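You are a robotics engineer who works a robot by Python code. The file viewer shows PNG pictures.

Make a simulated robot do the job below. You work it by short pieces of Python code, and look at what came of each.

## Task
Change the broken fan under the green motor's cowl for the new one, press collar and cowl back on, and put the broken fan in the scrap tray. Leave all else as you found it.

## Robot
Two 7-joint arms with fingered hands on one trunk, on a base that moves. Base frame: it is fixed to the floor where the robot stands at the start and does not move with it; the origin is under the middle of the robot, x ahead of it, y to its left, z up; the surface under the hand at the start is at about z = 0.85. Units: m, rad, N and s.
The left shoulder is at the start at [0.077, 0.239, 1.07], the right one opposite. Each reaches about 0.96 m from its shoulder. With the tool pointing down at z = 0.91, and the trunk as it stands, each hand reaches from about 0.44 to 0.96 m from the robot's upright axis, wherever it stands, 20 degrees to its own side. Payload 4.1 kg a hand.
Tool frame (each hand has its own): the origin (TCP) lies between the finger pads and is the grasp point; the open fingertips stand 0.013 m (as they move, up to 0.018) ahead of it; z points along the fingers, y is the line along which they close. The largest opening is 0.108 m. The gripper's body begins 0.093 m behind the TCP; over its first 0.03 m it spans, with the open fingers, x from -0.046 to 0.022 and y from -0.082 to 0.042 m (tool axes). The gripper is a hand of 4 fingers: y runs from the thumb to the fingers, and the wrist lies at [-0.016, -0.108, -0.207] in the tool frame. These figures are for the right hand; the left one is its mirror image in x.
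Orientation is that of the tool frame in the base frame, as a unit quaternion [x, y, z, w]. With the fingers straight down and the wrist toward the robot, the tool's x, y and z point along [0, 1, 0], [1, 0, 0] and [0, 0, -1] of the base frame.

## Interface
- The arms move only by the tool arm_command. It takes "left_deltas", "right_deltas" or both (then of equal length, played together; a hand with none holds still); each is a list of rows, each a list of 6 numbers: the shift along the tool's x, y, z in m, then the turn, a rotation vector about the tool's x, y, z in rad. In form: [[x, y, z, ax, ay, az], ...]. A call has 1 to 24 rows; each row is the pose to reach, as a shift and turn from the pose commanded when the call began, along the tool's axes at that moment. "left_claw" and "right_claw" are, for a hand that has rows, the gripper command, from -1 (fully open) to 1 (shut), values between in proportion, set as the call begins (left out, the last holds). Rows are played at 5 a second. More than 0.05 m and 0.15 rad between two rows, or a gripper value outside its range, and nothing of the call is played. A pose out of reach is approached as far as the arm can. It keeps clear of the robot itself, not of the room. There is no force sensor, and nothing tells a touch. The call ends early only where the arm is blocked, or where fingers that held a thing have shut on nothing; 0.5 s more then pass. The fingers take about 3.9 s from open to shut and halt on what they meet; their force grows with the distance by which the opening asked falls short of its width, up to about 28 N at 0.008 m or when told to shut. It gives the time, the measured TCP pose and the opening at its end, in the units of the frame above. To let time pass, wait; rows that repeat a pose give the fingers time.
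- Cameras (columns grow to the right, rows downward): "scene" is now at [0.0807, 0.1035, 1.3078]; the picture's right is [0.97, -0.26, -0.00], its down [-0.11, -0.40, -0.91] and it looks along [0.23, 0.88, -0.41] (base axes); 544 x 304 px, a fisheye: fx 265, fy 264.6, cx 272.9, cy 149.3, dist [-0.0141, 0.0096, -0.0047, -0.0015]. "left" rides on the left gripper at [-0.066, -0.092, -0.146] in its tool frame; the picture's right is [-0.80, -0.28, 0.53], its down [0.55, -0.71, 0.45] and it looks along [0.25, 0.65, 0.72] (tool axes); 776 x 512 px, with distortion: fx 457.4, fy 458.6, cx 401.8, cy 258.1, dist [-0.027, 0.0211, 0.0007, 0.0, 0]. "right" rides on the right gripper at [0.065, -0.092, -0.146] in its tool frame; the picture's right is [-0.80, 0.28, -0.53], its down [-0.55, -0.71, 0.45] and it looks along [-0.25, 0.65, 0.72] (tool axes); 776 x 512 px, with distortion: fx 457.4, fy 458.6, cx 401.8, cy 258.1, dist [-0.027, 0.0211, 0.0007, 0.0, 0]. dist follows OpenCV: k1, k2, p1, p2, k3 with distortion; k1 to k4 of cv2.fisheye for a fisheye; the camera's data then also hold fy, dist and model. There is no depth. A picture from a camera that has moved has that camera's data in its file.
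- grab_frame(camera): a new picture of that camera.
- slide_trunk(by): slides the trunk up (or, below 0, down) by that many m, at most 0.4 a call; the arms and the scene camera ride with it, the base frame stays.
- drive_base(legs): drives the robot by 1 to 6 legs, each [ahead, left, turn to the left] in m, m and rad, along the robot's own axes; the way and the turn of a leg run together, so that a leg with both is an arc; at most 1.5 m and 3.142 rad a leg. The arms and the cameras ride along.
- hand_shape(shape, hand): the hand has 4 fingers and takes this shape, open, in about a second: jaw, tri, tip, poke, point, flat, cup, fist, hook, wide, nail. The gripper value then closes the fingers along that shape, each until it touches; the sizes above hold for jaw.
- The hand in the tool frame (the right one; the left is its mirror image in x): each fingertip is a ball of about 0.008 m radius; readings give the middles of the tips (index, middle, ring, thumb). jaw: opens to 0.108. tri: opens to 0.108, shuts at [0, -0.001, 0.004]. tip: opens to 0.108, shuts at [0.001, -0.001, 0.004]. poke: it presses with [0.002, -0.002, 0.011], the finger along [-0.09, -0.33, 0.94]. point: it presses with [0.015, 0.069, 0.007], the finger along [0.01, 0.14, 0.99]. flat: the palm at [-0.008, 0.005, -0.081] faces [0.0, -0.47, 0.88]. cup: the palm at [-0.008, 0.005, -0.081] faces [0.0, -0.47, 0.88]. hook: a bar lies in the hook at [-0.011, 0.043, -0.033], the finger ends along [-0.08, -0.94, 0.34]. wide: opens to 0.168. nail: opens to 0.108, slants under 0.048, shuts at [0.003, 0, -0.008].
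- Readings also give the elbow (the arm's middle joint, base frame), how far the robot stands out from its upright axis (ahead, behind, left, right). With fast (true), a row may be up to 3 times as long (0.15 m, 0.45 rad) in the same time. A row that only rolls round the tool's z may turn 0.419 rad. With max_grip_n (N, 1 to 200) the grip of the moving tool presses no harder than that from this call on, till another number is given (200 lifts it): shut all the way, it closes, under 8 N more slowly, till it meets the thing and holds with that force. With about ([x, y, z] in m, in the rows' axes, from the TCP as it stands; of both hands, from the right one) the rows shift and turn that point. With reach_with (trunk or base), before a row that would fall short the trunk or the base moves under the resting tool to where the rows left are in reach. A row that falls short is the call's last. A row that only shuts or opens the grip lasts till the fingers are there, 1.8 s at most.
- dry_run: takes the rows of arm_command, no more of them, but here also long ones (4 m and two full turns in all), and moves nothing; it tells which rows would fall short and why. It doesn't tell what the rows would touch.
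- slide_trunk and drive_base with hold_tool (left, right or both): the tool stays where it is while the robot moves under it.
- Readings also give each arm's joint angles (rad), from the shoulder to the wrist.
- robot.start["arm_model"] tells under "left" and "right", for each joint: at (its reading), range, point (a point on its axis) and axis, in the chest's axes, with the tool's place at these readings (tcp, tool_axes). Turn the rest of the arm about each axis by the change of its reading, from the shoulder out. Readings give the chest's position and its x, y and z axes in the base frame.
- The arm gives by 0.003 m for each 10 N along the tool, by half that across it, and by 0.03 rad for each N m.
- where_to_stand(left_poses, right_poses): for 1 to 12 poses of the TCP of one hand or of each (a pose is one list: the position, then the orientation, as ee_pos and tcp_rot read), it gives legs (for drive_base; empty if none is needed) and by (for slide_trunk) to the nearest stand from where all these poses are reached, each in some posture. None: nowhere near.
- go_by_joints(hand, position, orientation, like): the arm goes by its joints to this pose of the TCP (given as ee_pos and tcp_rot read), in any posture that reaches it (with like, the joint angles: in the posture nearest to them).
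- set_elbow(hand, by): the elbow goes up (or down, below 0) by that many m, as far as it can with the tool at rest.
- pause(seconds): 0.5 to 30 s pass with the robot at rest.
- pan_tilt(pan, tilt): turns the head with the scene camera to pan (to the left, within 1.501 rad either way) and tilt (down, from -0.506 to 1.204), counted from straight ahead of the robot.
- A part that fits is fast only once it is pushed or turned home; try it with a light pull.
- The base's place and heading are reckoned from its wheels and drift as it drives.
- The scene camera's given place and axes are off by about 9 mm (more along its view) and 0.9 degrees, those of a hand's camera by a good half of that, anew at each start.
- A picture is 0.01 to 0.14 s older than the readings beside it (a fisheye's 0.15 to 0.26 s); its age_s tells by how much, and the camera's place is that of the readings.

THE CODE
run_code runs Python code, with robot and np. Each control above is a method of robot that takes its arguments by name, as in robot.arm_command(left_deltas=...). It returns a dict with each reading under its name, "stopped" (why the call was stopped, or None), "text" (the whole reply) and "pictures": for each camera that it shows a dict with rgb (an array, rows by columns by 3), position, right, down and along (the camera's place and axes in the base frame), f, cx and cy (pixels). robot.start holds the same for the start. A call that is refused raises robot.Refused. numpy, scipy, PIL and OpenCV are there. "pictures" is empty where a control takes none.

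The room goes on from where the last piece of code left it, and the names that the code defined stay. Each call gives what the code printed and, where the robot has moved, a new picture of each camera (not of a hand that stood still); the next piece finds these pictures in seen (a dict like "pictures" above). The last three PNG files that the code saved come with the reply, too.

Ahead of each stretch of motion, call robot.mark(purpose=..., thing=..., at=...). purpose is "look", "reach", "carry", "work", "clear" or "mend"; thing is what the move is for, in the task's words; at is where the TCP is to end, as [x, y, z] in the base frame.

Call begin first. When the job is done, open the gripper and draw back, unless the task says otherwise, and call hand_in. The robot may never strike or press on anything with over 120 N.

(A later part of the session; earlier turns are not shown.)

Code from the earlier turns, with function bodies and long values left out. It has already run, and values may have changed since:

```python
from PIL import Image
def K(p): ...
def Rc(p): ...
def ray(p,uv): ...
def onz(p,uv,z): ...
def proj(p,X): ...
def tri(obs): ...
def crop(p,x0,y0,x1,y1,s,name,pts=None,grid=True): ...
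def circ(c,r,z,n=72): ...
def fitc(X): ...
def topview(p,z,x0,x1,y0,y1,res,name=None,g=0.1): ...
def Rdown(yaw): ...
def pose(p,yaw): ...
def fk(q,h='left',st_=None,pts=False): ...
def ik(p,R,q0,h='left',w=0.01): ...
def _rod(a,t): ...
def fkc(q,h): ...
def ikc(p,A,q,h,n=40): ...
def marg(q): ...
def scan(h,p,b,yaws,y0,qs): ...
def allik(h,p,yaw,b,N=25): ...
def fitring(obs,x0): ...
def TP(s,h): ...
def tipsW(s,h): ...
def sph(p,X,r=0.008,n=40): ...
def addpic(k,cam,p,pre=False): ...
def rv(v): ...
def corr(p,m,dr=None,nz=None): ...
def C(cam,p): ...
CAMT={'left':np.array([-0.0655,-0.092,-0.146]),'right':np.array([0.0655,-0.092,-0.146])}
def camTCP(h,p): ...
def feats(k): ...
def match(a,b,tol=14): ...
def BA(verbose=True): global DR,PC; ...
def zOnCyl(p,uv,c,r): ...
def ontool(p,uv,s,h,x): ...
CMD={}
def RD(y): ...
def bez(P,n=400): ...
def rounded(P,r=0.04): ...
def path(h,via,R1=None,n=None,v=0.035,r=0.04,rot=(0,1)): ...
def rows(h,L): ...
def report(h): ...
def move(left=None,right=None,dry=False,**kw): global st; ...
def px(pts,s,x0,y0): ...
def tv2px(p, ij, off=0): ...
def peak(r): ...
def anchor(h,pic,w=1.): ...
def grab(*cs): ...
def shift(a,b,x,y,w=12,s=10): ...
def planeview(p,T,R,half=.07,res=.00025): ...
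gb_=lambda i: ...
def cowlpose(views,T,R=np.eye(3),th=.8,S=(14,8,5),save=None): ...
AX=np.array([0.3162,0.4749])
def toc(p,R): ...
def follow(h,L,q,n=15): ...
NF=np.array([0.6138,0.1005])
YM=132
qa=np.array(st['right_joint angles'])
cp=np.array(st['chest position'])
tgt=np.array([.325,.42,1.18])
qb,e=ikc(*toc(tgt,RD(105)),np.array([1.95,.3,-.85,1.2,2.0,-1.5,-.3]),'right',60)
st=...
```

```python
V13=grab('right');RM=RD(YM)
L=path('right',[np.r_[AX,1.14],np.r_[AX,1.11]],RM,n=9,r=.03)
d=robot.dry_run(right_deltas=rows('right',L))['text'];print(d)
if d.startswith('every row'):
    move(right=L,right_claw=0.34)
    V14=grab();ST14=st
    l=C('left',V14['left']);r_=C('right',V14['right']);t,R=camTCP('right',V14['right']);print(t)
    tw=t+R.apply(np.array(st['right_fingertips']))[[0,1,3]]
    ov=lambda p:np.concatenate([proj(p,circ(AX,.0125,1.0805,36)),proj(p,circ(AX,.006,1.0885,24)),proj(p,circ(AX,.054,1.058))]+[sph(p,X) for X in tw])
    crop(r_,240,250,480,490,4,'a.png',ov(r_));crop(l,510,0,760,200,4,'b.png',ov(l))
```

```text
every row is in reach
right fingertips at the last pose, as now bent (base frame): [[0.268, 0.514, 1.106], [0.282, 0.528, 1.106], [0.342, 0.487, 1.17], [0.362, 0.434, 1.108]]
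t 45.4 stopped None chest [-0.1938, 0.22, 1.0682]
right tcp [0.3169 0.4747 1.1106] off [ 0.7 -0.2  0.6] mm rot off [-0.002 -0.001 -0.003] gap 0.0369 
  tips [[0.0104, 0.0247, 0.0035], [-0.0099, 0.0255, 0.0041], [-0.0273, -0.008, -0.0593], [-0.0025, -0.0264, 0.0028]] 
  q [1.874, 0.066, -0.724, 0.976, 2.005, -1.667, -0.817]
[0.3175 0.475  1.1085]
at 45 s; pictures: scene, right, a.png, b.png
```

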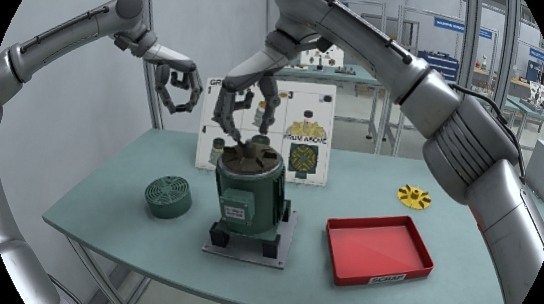

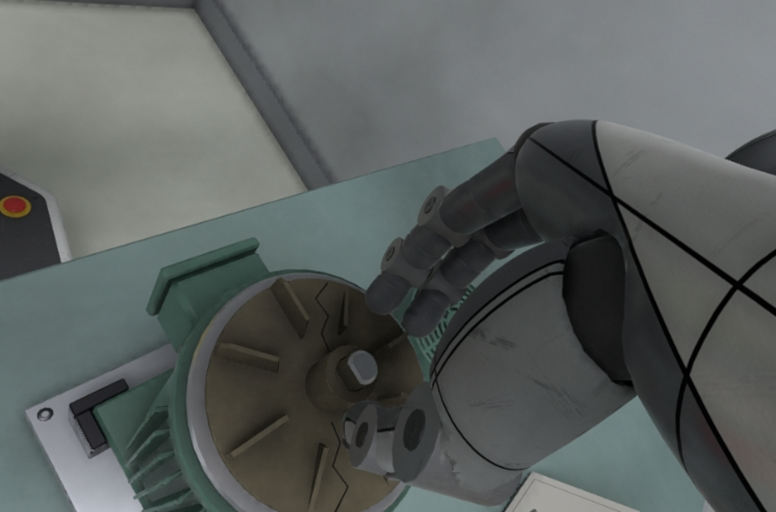

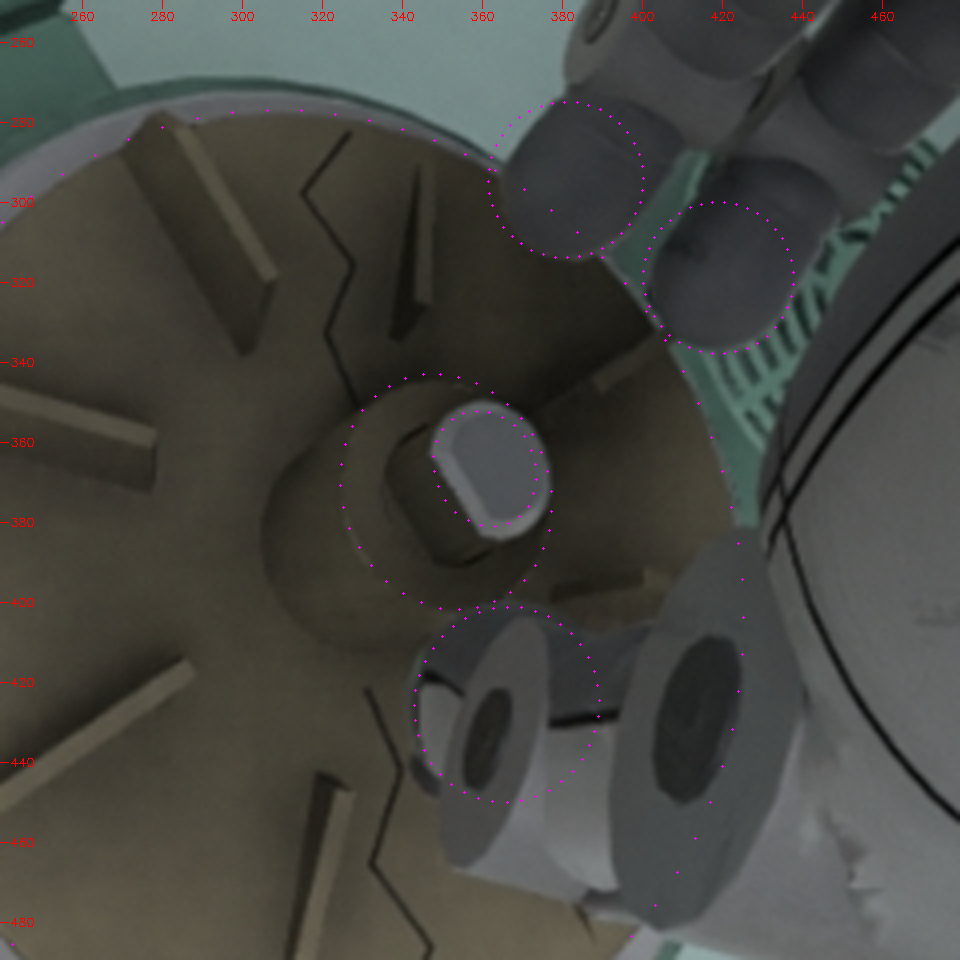

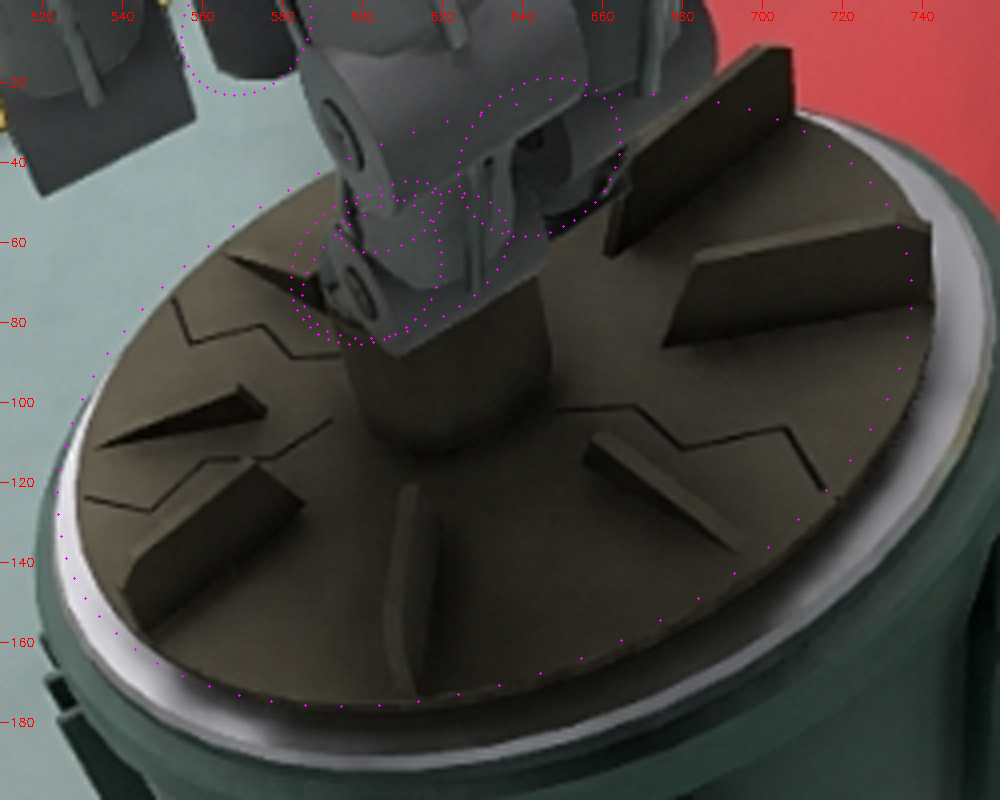

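```python
GF=np.array([0.3157,0.4741,1.079])
robot.mark(purpose="reach",thing="broken fan",at=GF.tolist())
move(right=path('right',[GF],n=4))
V15=grab('right','left')
move(right=[CMD['right']],right_claw=1)
V16=grab();ST16=st;print(camTCP('right',V15['right'])[0],camTCP('right',V16['right'])[0])
crop(np.concatenate([V15['right']['rgb'][250:470,280:480],V16['right']['rgb'][250:470,280:480]],1),0,0,400,220,4,'a.png')
crop(V16['scene'],210,110,290,190,10,'b.png');crop(V16['left'],510,0,760,200,4,'c.png')
```

```text
t 46.7 stopped None chest [-0.1937, 0.2199, 1.0682]
right tcp [0.3166 0.475  1.0779] off [ 0.9  0.9 -1.1] mm rot off [-0.002 -0.001 -0.003] gap 0.0369 
  tips [[0.0104, 0.0247, 0.0035], [-0.0099, 0.0255, 0.0041], [-0.0273, -0.008, -0.0593], [-0.0025, -0.0264, 0.0028]] 
  q [1.805, 0.073, -0.749, 1.066, 1.977, -1.627, -0.798]
t 48.4 stopped None chest [-0.1939, 0.2199, 1.0682]
right tcp [0.3163 0.4749 1.0781] off [ 0.6  0.8 -0.9] mm rot off [-0.001  0.002 -0.003] gap 0.0137 
  tips [[0.0093, 0.0131, 0.0035], [-0.011, 0.0143, 0.0039], [-0.0273, -0.0073, -0.065], [-0.0008, -0.0151, 0.0029]] 
  q [1.805, 0.073, -0.749, 1.066, 1.979, -1.627, -0.798]
[0.3172 0.4735 1.0801] [0.3168 0.4735 1.0804]
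at 48 s; pictures: scene, right, a.png, b.png, c.png
```

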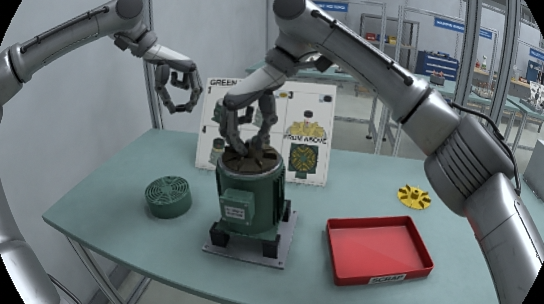

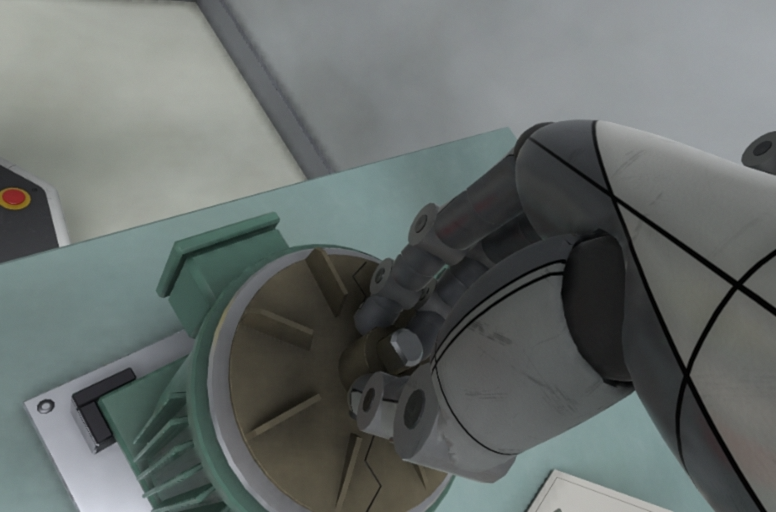

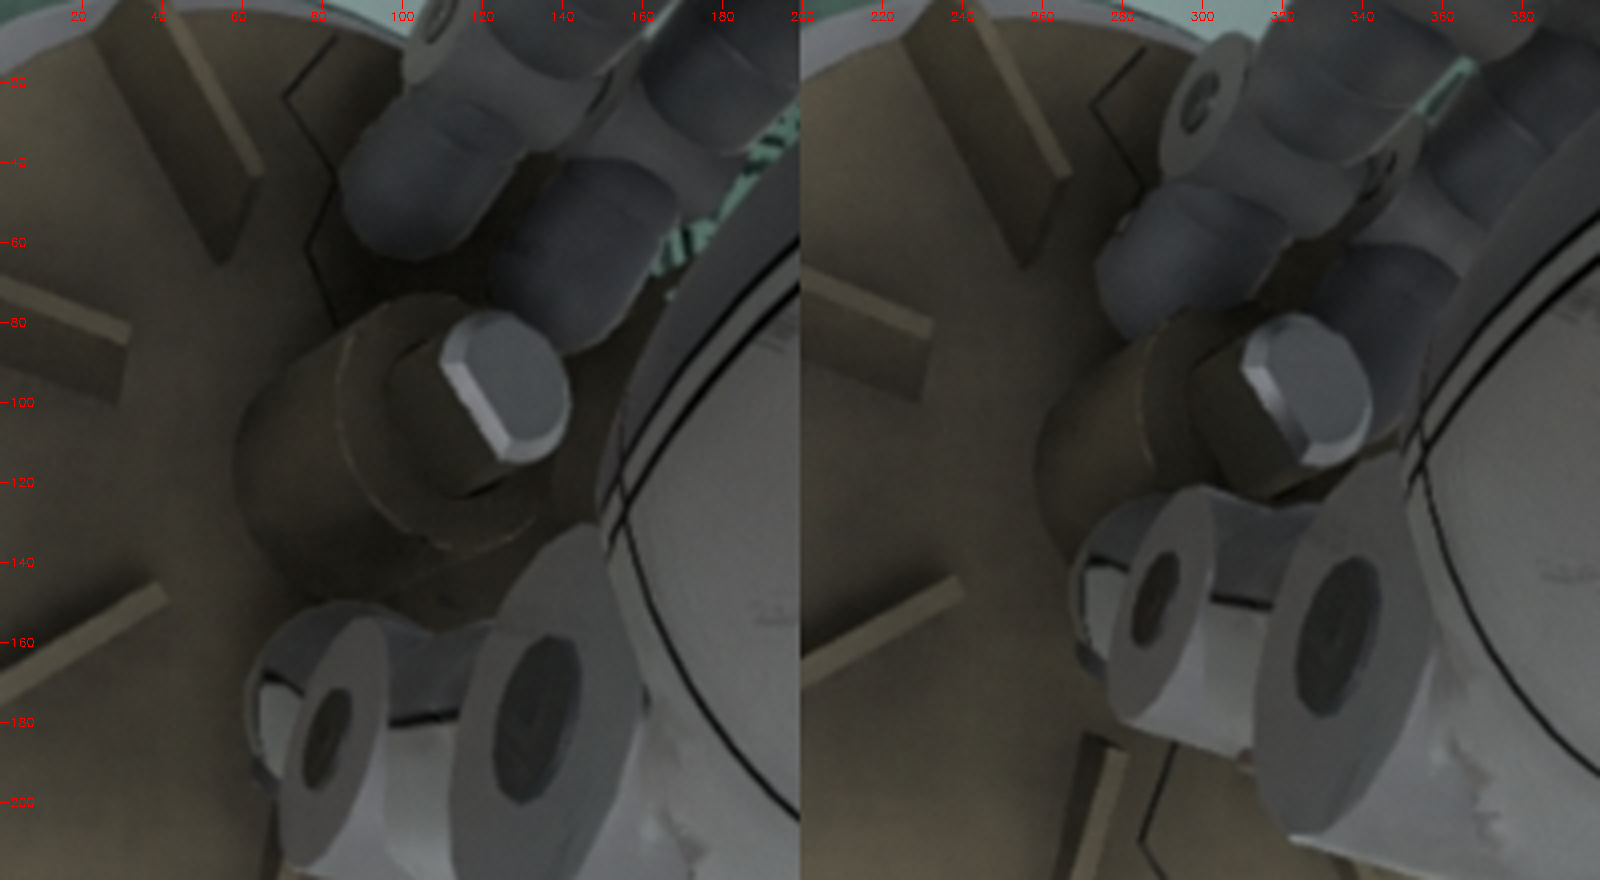

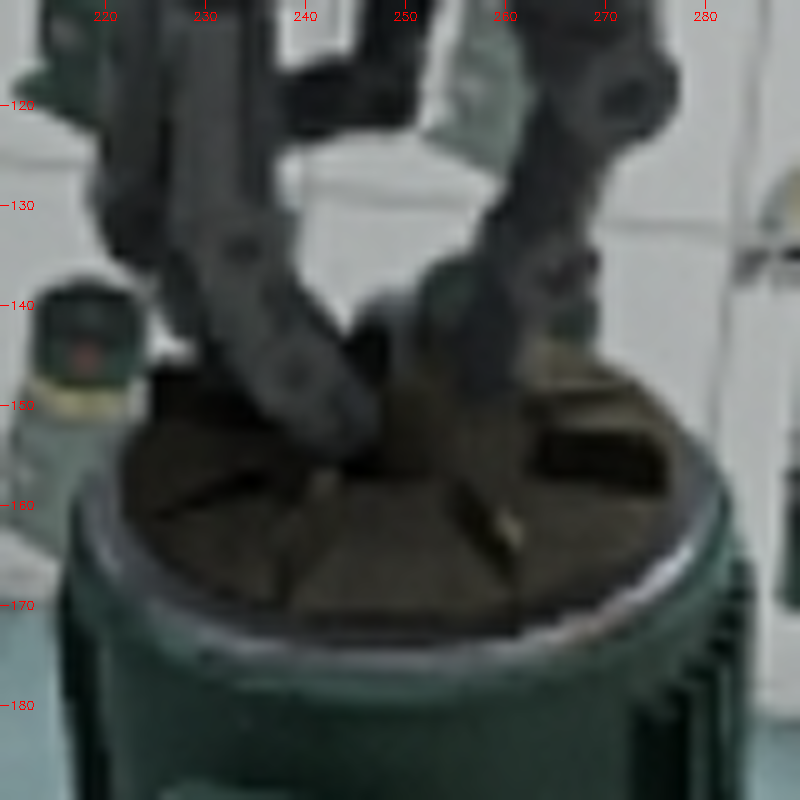

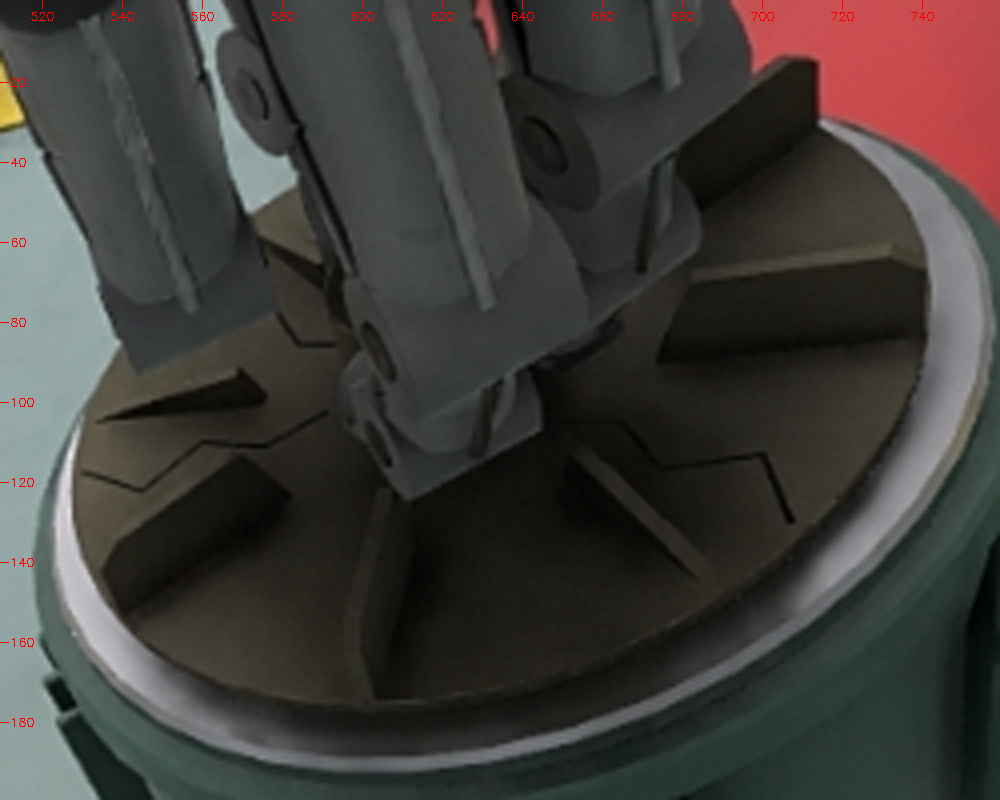

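```python
def bright(i,g=2.2): return np.clip(i.astype('f4')*g,0,255).astype('u1')
A=[bright(planeview(C('right',v['right']),np.r_[AX,1.0885],np.eye(3),.016,.00008),1.6) for v in (V14,V15,V16)]
B=[bright(planeview(C('right',v['right']),np.r_[AX,1.058],np.eye(3),.06,.0003)) for v in (V14,V15,V16)]
Image.fromarray(np.concatenate([np.concatenate(A,1),np.concatenate(B,1)])).save('a.png')
robot.mark(purpose="work",thing="broken fan",at=(GF+[0,0,.045]).tolist())
move(right=[(GF+[0,0,d],RM) for d in (.002,.006,.012,.019,.026,.033,.04,.045)])
V17=grab();ST17=st;print(camTCP('right',V17['right'])[0])
crop(V17['scene'],200,90,300,190,9,'b.png');crop(V17['left'],510,0,776,200,4,'c.png')
```

```text
t 50.5 stopped None chest [-0.1938, 0.2201, 1.0684]
right tcp [0.3173 0.4743 1.124 ] off [1.6 0.2 0. ] mm rot off [-0.002 -0.001 -0.003] gap 0.013 
  tips [[0.0093, 0.0131, 0.0035], [-0.011, 0.0143, 0.0039], [-0.0268, -0.0044, -0.071], [-0.0001, -0.0158, 0.0019]] 
  q [1.906, 0.063, -0.714, 0.937, 2.019, -1.684, -0.826]
[0.3179 0.4758 1.1231]
at 51 s; pictures: scene, right, a.png, b.png, c.png
```

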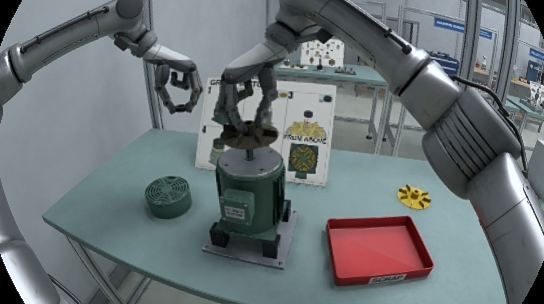

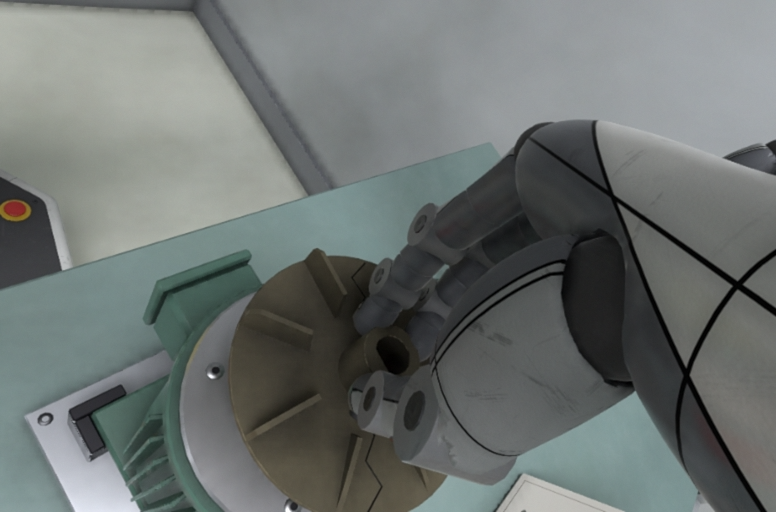

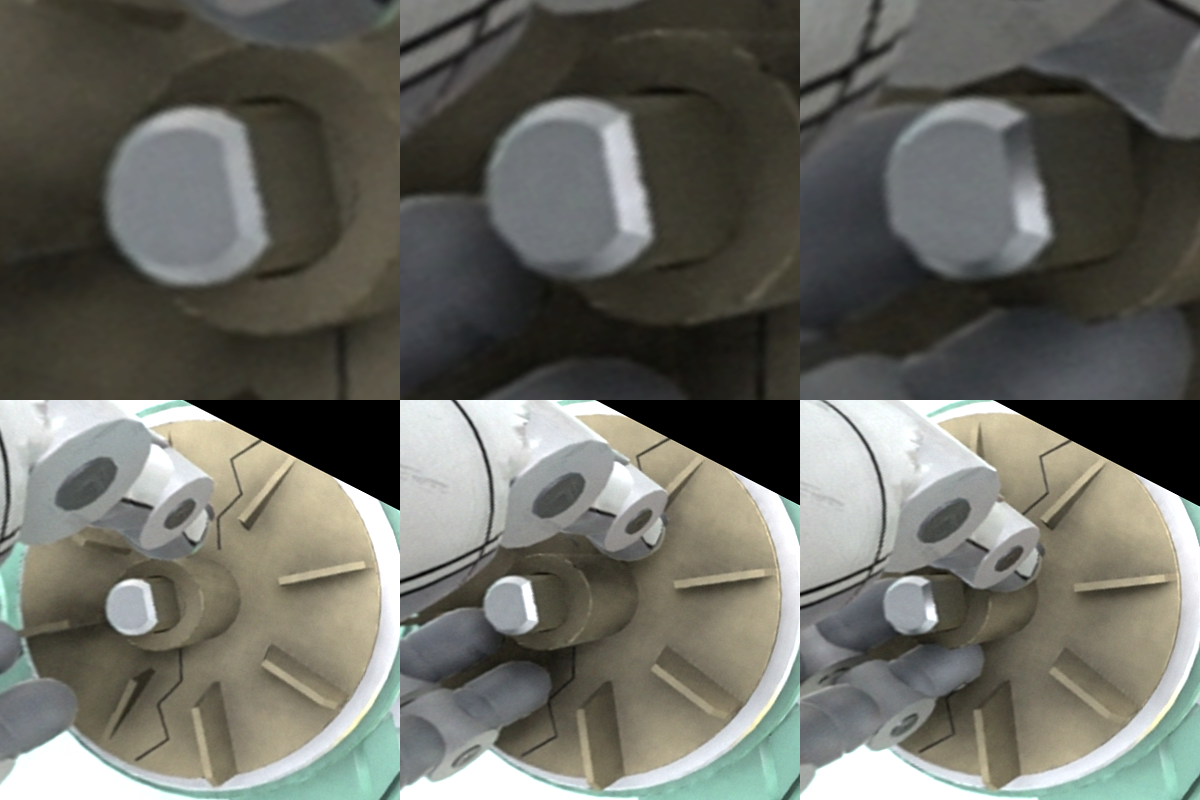

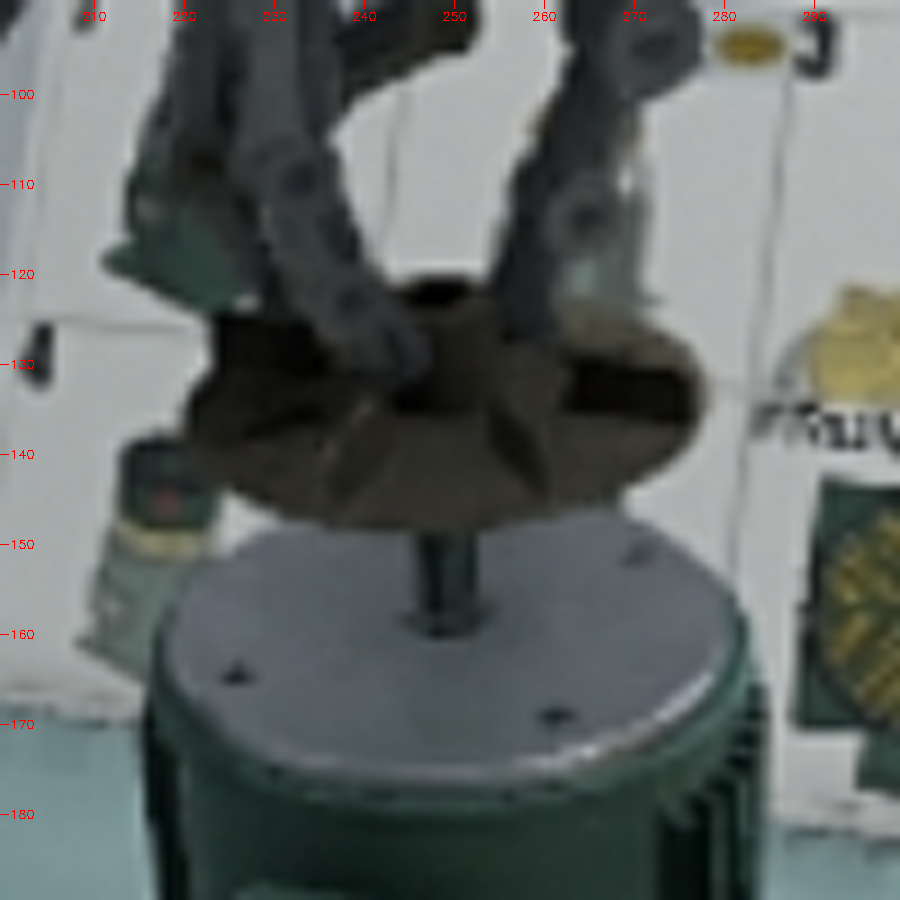

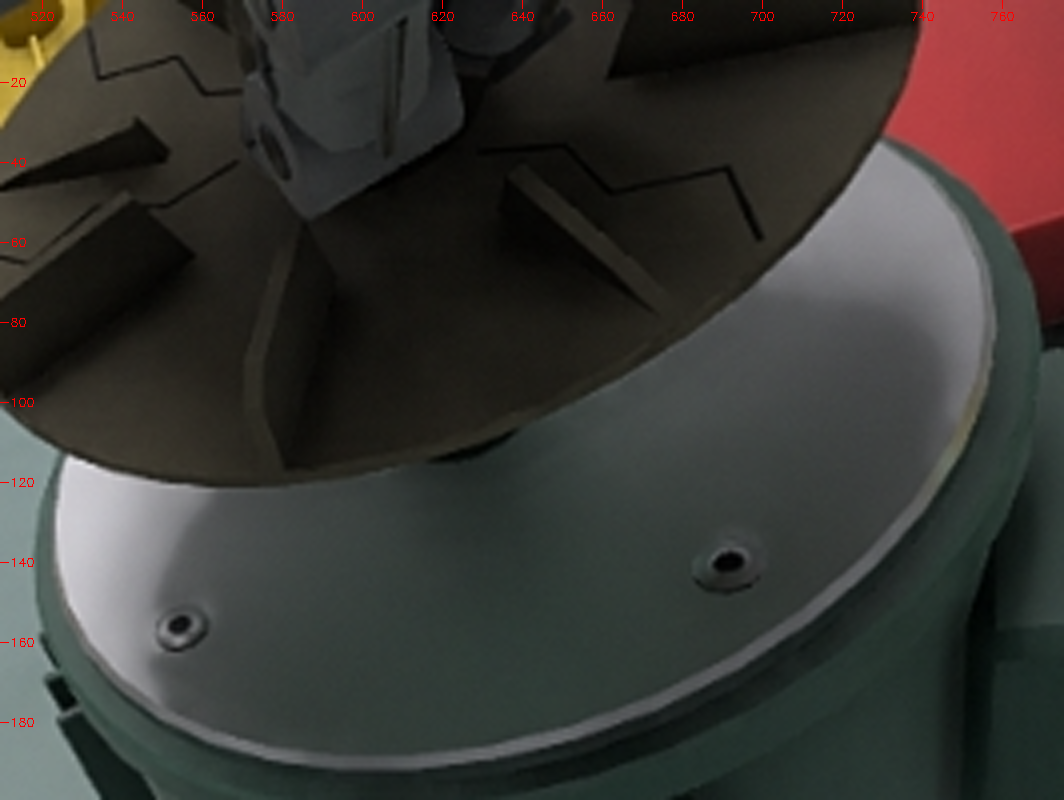

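```python
tc=onz(PC['l3'],[[523,99],[688,44],[739,228],[530,263]],.879);print(tc,tc.mean(0))
print(onz(PC['s2'],[[328,219],[409,216],[434,268],[334,280]],.879).mean(0))
print('floor corner',tri([(PC['l3'],[538,116]),(PC['r3'],[257,366])]))
TRY=np.r_[tc.mean(0)[:2],0.876];YT=40
L=path('right',[GF+[0,0,.065],np.r_[TRY[:2],1.144],TRY+[0,0,.008]],RD(YT),n=20,r=[.02,.13],rot=(0.02,.85))+[(TRY+[0,0,d],RD(YT)) for d in (.003,0)]
print(np.round([p for p,_ in L],3))
print(np.max([(a[1]*b[1].inv()).magnitude() for a,b in zip(L[1:],L)]))
d=robot.dry_run(right_deltas=rows('right',L))['text'];print(d)
if d.startswith('every row'):
    robot.mark(purpose="carry",thing="broken fan",at=TRY.tolist())
    move(right=L)
```

```text
[[0.4874 0.1161 0.879 ]
 [0.3276 0.0533 0.879 ]
 [0.2421 0.2568 0.879 ]
 [0.396  0.3223 0.879 ]] [0.3633 0.1871 0.879 ]
[0.3637 0.1908 0.879 ]
floor corner (array([0.3265, 0.2942, 1.0534]), [array([18.9,  0.9]), array([ 14.6, -12.8])])
[[0.316 0.474 1.128]
 [0.316 0.47  1.138]
 [0.319 0.453 1.144]
 [0.323 0.427 1.144]
 [0.329 0.395 1.144]
 [0.334 0.362 1.144]
 [0.34  0.33  1.144]
 [0.345 0.298 1.143]
 [0.35  0.266 1.138]
 [0.355 0.236 1.125]
 [0.359 0.212 1.103]
 [0.362 0.196 1.074]
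 [0.363 0.189 1.042]
 [0.363 0.187 1.01 ]
 [0.363 0.187 0.977]
 [0.363 0.187 0.944]
 [0.363 0.187 0.918]
 [0.363 0.187 0.899]
 [0.363 0.187 0.888]
 [0.363 0.187 0.884]
 [0.363 0.187 0.879]
 [0.363 0.187 0.876]]
0.12372325602537579
every row is in reach
right fingertips at the last pose, as now bent (base frame): [[0.367, 0.203, 0.872], [0.381, 0.188, 0.872], [0.378, 0.164, 0.947], [0.351, 0.177, 0.874]]
t 55.4 stopped None chest [-0.1953, 0.2174, 1.068]
right tcp [0.3632 0.1871 0.876 ] off [-0.1 -0.   0. ] mm rot off [ 0.     0.    -0.001] gap 0.014 
  tips [[0.0068, 0.0129, 0.0048], [-0.0107, 0.0135, 0.0044], [-0.0268, -0.0044, -0.071], [-0.0002, -0.0169, 0.0016]] 
  q [1.222, 0.878, -1.152, 2.267, 0.939, -1.237, 0.988]
at 55 s; pictures: scene, right
```

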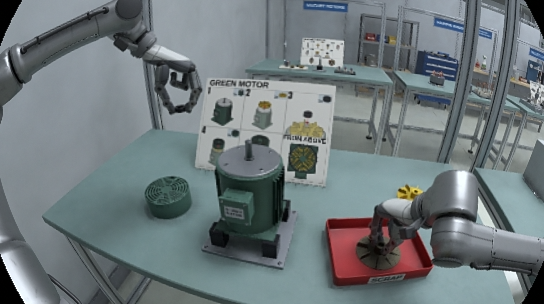

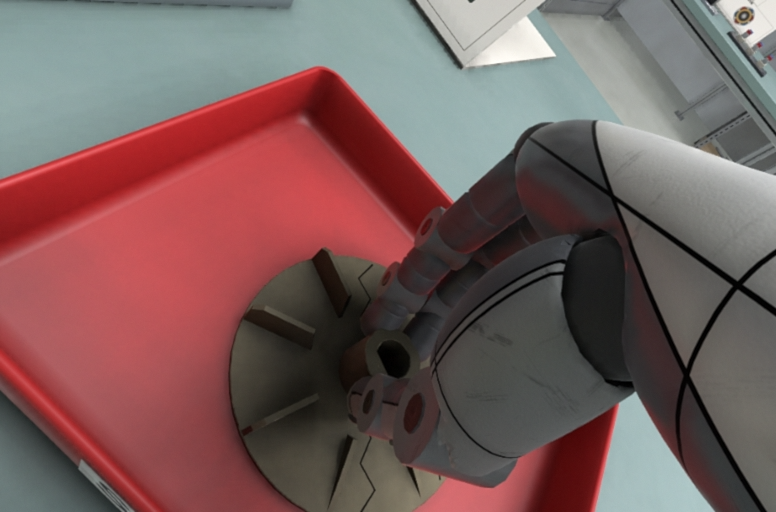

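```python
robot.mark(purpose="clear",thing="broken fan",at=(TRY+[0,0,.06]).tolist())
move(right=[CMD['right']],right_claw=0.39)
YP=-71;RP=RD(YP)
L=path('right',[TRY+[0,0,.075],np.r_[NF,.951],np.r_[NF,.905]],RP,n=22,r=[.05,.04],rot=(0.04,.98))
print(np.max([(a[1]*b[1].inv()).magnitude() for a,b in zip(L[1:],L)]))
d=robot.dry_run(right_deltas=rows('right',L))['text'];print(d)
if d.startswith('every row') and st['right_finger_gap']>.028:
    robot.mark(purpose="reach",thing="new fan",at=[*NF.tolist(),0.873])
    move(right=L)
    V18=grab();ST18=st;r_=C('right',V18['right']);t,R=camTCP('right',V18['right']);print(t)
    crop(r_,190,250,480,512,4,'a.png',np.concatenate([proj(r_,circ(NF,.0125,.8742,36)),proj(r_,circ(NF,.054,.8517))]))
```

```text
t 56.9 stopped None chest [-0.1951, 0.2174, 1.0679]
right tcp [0.3625 0.187  0.8764] off [-0.8 -0.1  0.4] mm rot off [-0.002  0.001 -0.001] gap 0.034 
  tips [[0.0087, 0.0235, 0.0038], [-0.009, 0.0243, 0.0038], [-0.0271, -0.0085, -0.0603], [-0.002, -0.0244, 0.0034]] 
  q [1.22, 0.878, -1.154, 2.269, 0.937, -1.237, 0.986]
0.12006636609438685
every row is in reach
right fingertips at the last pose, as now bent (base frame): [[0.63, 0.081, 0.901], [0.613, 0.075, 0.901], [0.586, 0.099, 0.965], [0.604, 0.123, 0.902]]
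t 61.8 stopped None chest [-0.1944, 0.2182, 1.0679]
right tcp [0.6139 0.1007 0.9055] off [0.1 0.2 0.5] mm rot off [0.001 0.006 0.004] gap 0.034 
  tips [[0.0087, 0.0235, 0.0038], [-0.009, 0.0243, 0.0038], [-0.0272, -0.0083, -0.0582], [-0.002, -0.0244, 0.0034]] 
  q [1.567, 0.325, -1.309, 0.878, 1.025, -1.848, 2.009]
[0.6146 0.1006 0.9046]
at 62 s; pictures: scene, right, a.png
```

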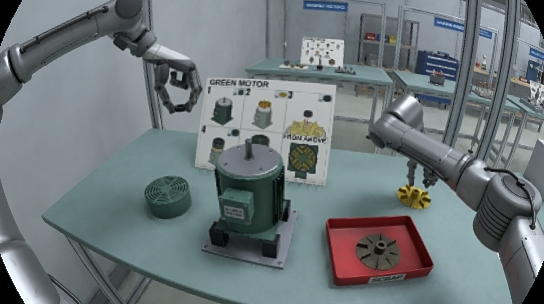

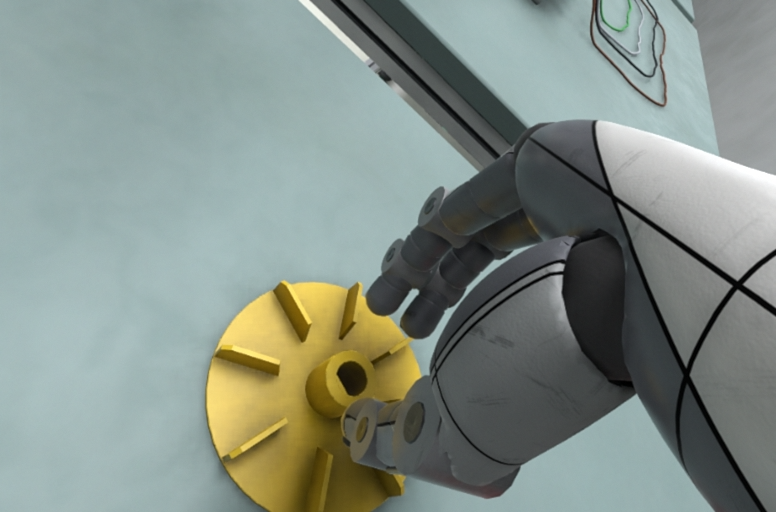

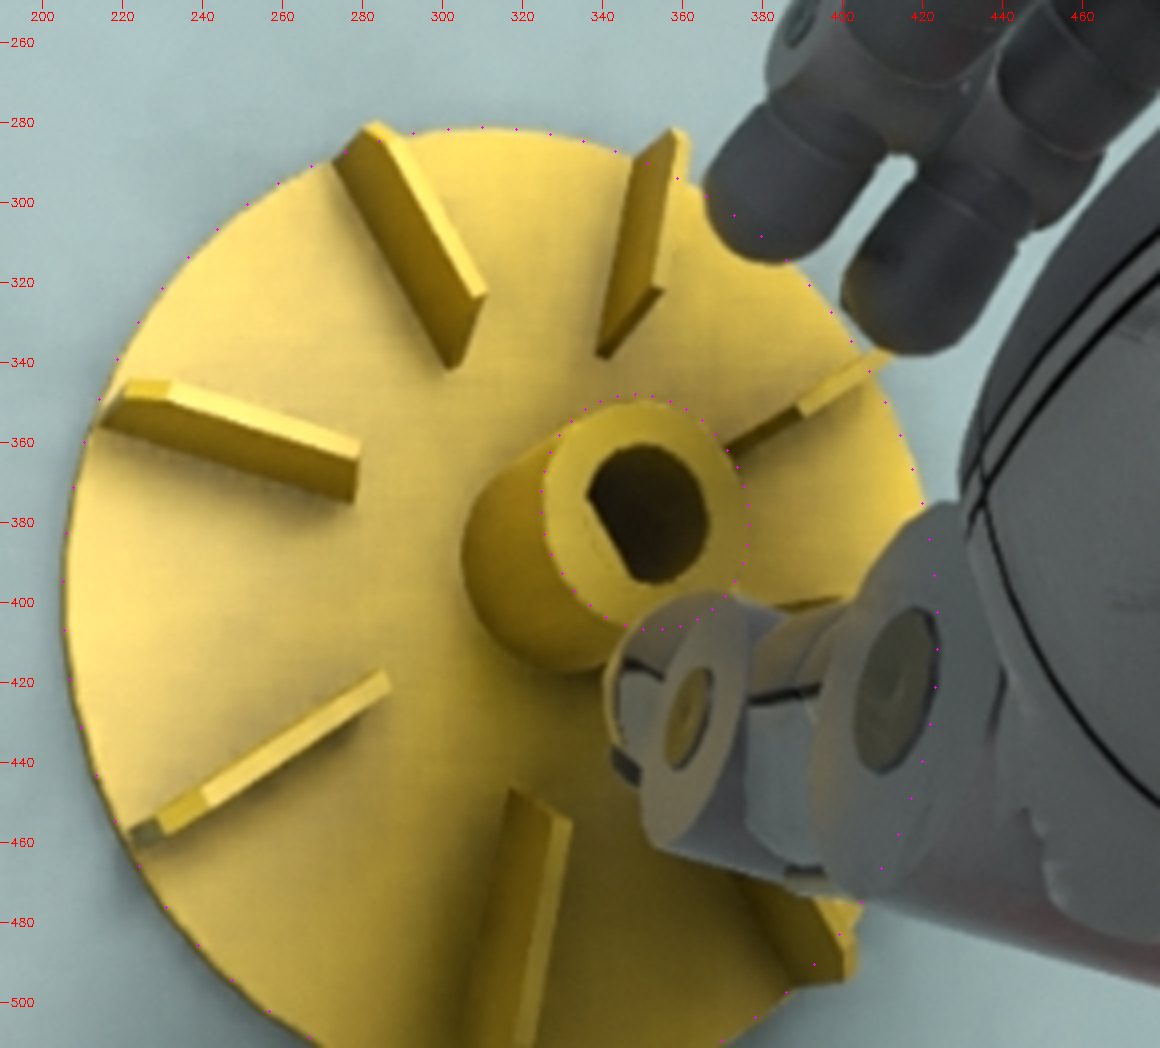

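```python
GN=np.r_[NF,0.8729]-RP.apply([-.0005,.0008,0])-[.0004,.0001,0]
robot.mark(purpose="reach",thing="new fan",at=GN.tolist())
move(right=path('right',[GN],n=4))
move(right=[CMD['right']],right_claw=1)
V19=grab('right')
crop(np.concatenate([bright(V17['right']['rgb'][230:512,220:480],1.6),V19['right']['rgb'][230:512,220:480]],1),0,0,520,282,3,'a.png')
```

```text
t 63.1 stopped None chest [-0.1942, 0.2194, 1.0675]
right tcp [0.6124 0.1006 0.8743] off [-1.2 -0.7  1.4] mm rot off [0.001 0.006 0.004] gap 0.0331 
  tips [[0.0085, 0.0236, 0.0038], [-0.009, 0.0243, 0.0038], [-0.0272, -0.0083, -0.0582], [-0.0015, -0.0238, 0.0028]] 
  q [1.532, 0.318, -1.342, 0.887, 1.026, -1.81, 2.042]
t 64.8 stopped None chest [-0.1938, 0.2193, 1.0674]
right tcp [0.6139 0.1005 0.8734] off [ 0.3 -0.8  0.5] mm rot off [0.001 0.006 0.004] gap 0.0182 
  tips [[0.0105, 0.0173, 0.0031], [-0.0102, 0.0176, 0.0036], [-0.0275, -0.0074, -0.0664], [0.0005, -0.0149, 0.0026]] 
  q [1.532, 0.318, -1.342, 0.887, 1.026, -1.81, 2.042]
at 65 s; pictures: scene, right, a.png
```

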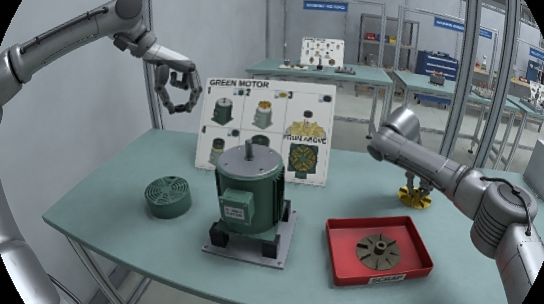

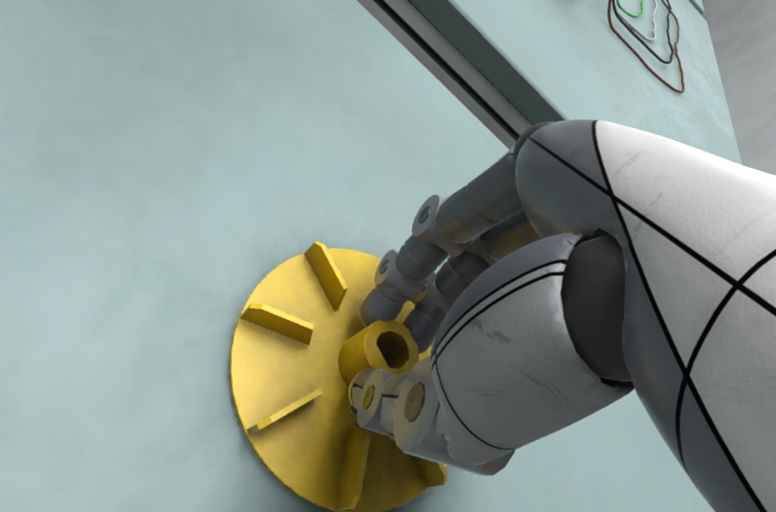

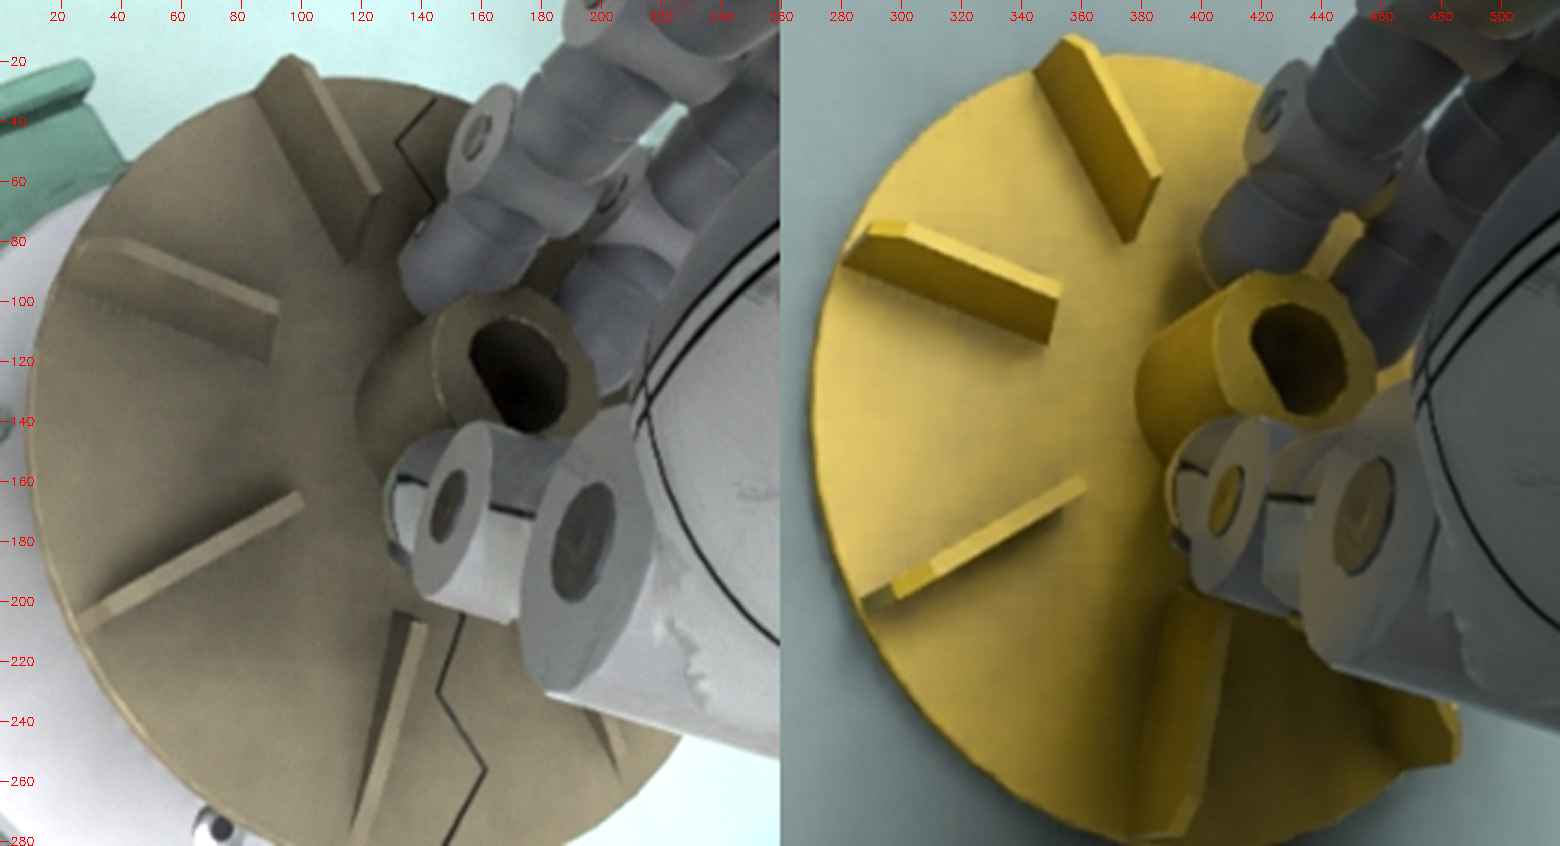

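```python
YI=135.5;RI=RD(YI)
PI_=GF+[0,0,.043]-RI.apply([0.0005,.0018,0])
L=path('right',[np.r_[GN[:2],1.142],np.r_[PI_[:2],1.142],PI_],n=24,r=[.22,.02])
t=(np.arange(24)+.5)/24;w=np.clip(np.minimum((t-.04)/.16,(1-t)/.18),0,1);u=np.cumsum(w)/w.sum()
L=[(p,RD(YP+(YI-YP)*a)) for (p,_),a in zip(L,u)]
print(np.c_[np.round([p for p,_ in L],3),YP+(YI-YP)*u])
print(np.max([(a[1]*b[1].inv()).magnitude() for a,b in zip(L[1:],L)]))
d=robot.dry_run(right_deltas=rows('right',L))['text'];print(d)
if d.startswith('every row'):
    robot.mark(purpose="carry",thing="new fan",at=(PI_-[0,0,.043]).tolist())
    move(right=L,fast=True)
    V20=grab();ST20=st
    crop(np.concatenate([bright(V17['right']['rgb'][230:512,170:460],1.6),bright(V20['right']['rgb'][230:512,170:460],1.3)],1),0,0,580,282,3,'a.png')
    crop(V20['scene'],200,90,300,190,9,'b.png');crop(V20['left'],480,0,776,200,4,'c.png')
```

```text
[[  0.614    0.101    0.876  -71.    ]
 [  0.614    0.101    0.887  -69.4698]
 [  0.614    0.101    0.904  -65.1058]
 [  0.614    0.101    0.927  -57.908 ]
 [  0.613    0.103    0.958  -47.8764]
 [  0.609    0.107    0.994  -36.9948]
 [  0.603    0.115    1.028  -26.1131]
 [  0.593    0.128    1.06   -15.2314]
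 [  0.579    0.145    1.088   -4.3497]
 [  0.561    0.167    1.11     6.532 ]
 [  0.541    0.193    1.126   17.4136]
 [  0.519    0.22     1.136   28.2953]
 [  0.497    0.248    1.141   39.177 ]
 [  0.475    0.276    1.142   50.0587]
 [  0.452    0.304    1.142   60.9404]
 [  0.43     0.332    1.142   71.822 ]
 [  0.407    0.36     1.142   82.7037]
 [  0.385    0.388    1.142   93.5854]
 [  0.363    0.416    1.142  104.4671]
 [  0.344    0.44     1.142  115.3487]
 [  0.329    0.459    1.142  124.1649]
 [  0.319    0.471    1.135  130.4622]
 [  0.317    0.473    1.125  134.2405]
 [  0.317    0.473    1.122  135.5   ]]
0.18992111723824157
right hand would fall short: row 20 (row 20: the arm would meet the robot's body; short by 0.018 m and 3.613 rad; another posture of the arm reaches the last pose; with reach_with the robot looks for a place from which the rows are in reach)
right fingertips at the last pose, as now bent (base frame): [[0.298, 0.478, 1.119], [0.312, 0.492, 1.118], [0.341, 0.487, 1.188], [0.327, 0.463, 1.119]]
at 65 s; pictures: scene
```

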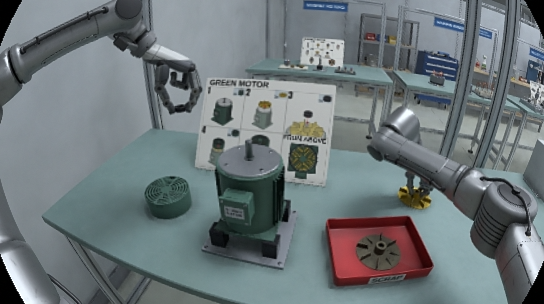

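```python
def rows(h,L):
    p0,R0=CMD[h];out=[];last=np.zeros(3)
    for p,R in L:
        v=(R0.inv()*R).as_rotvec();n=np.linalg.norm(v)
        if n>1 and np.linalg.norm(v*(1-2*np.pi/n)-last)<np.linalg.norm(v-last):v=v*(1-2*np.pi/n)
        last=v;out.append([float(x) for x in np.r_[R0.inv().apply(p-p0),v]])
    return out
print(np.round(rows('right',L)[-7:],3))
d=robot.dry_run(right_deltas=rows('right',L))['text'];print(d)
```

```text
[[-0.123 -0.346 -0.269  0.     0.    -2.873]
 [-0.135 -0.38  -0.269  0.     0.    -3.062]
 [-0.145 -0.408 -0.269  0.     0.    -3.252]
 [-0.153 -0.431 -0.269  0.     0.    -3.406]
 [-0.158 -0.445 -0.262  0.     0.    -3.516]
 [-0.159 -0.448 -0.253  0.     0.    -3.582]
 [-0.159 -0.448 -0.249  0.     0.    -3.604]]
every row is in reach
right fingertips at the last pose, as now bent (base frame): [[0.298, 0.478, 1.119], [0.312, 0.492, 1.118], [0.341, 0.487, 1.188], [0.327, 0.463, 1.119]]
at 65 s; pictures: scene
```

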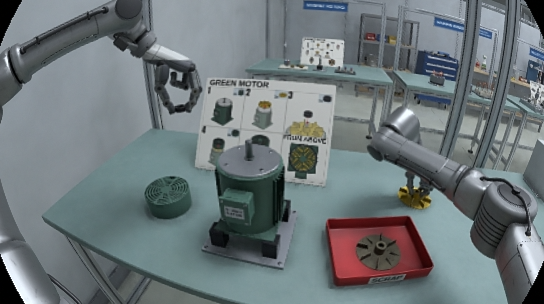

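```python
robot.mark(purpose="carry",thing="new fan",at=(PI_-[0,0,.043]).tolist())
move(right=L,fast=True)
V20=grab();ST20=st
crop(np.concatenate([bright(V17['right']['rgb'][230:512,170:460],1.6),bright(V20['right']['rgb'][230:512,170:460],1.3)],1),0,0,580,282,3,'a.png')
crop(V20['scene'],200,90,300,190,9,'b.png');crop(V20['left'],480,0,776,200,4,'c.png')
```

```text
t 70.1 stopped None chest [-0.1939, 0.2198, 1.068]
right tcp [0.3181 0.4736 1.1217] off [ 0.8  0.4 -0.3] mm rot off [-0.001  0.002 -0.004] gap 0.0161 
  tips [[0.0089, 0.0168, 0.003], [-0.0099, 0.0157, 0.0041], [-0.0273, -0.005, -0.0708], [0.0002, -0.0137, 0.0022]] 
  q [1.918, 0.042, -0.705, 0.881, 2.028, -1.726, -0.899]
at 70 s; pictures: scene, right, a.png, b.png, c.png
```

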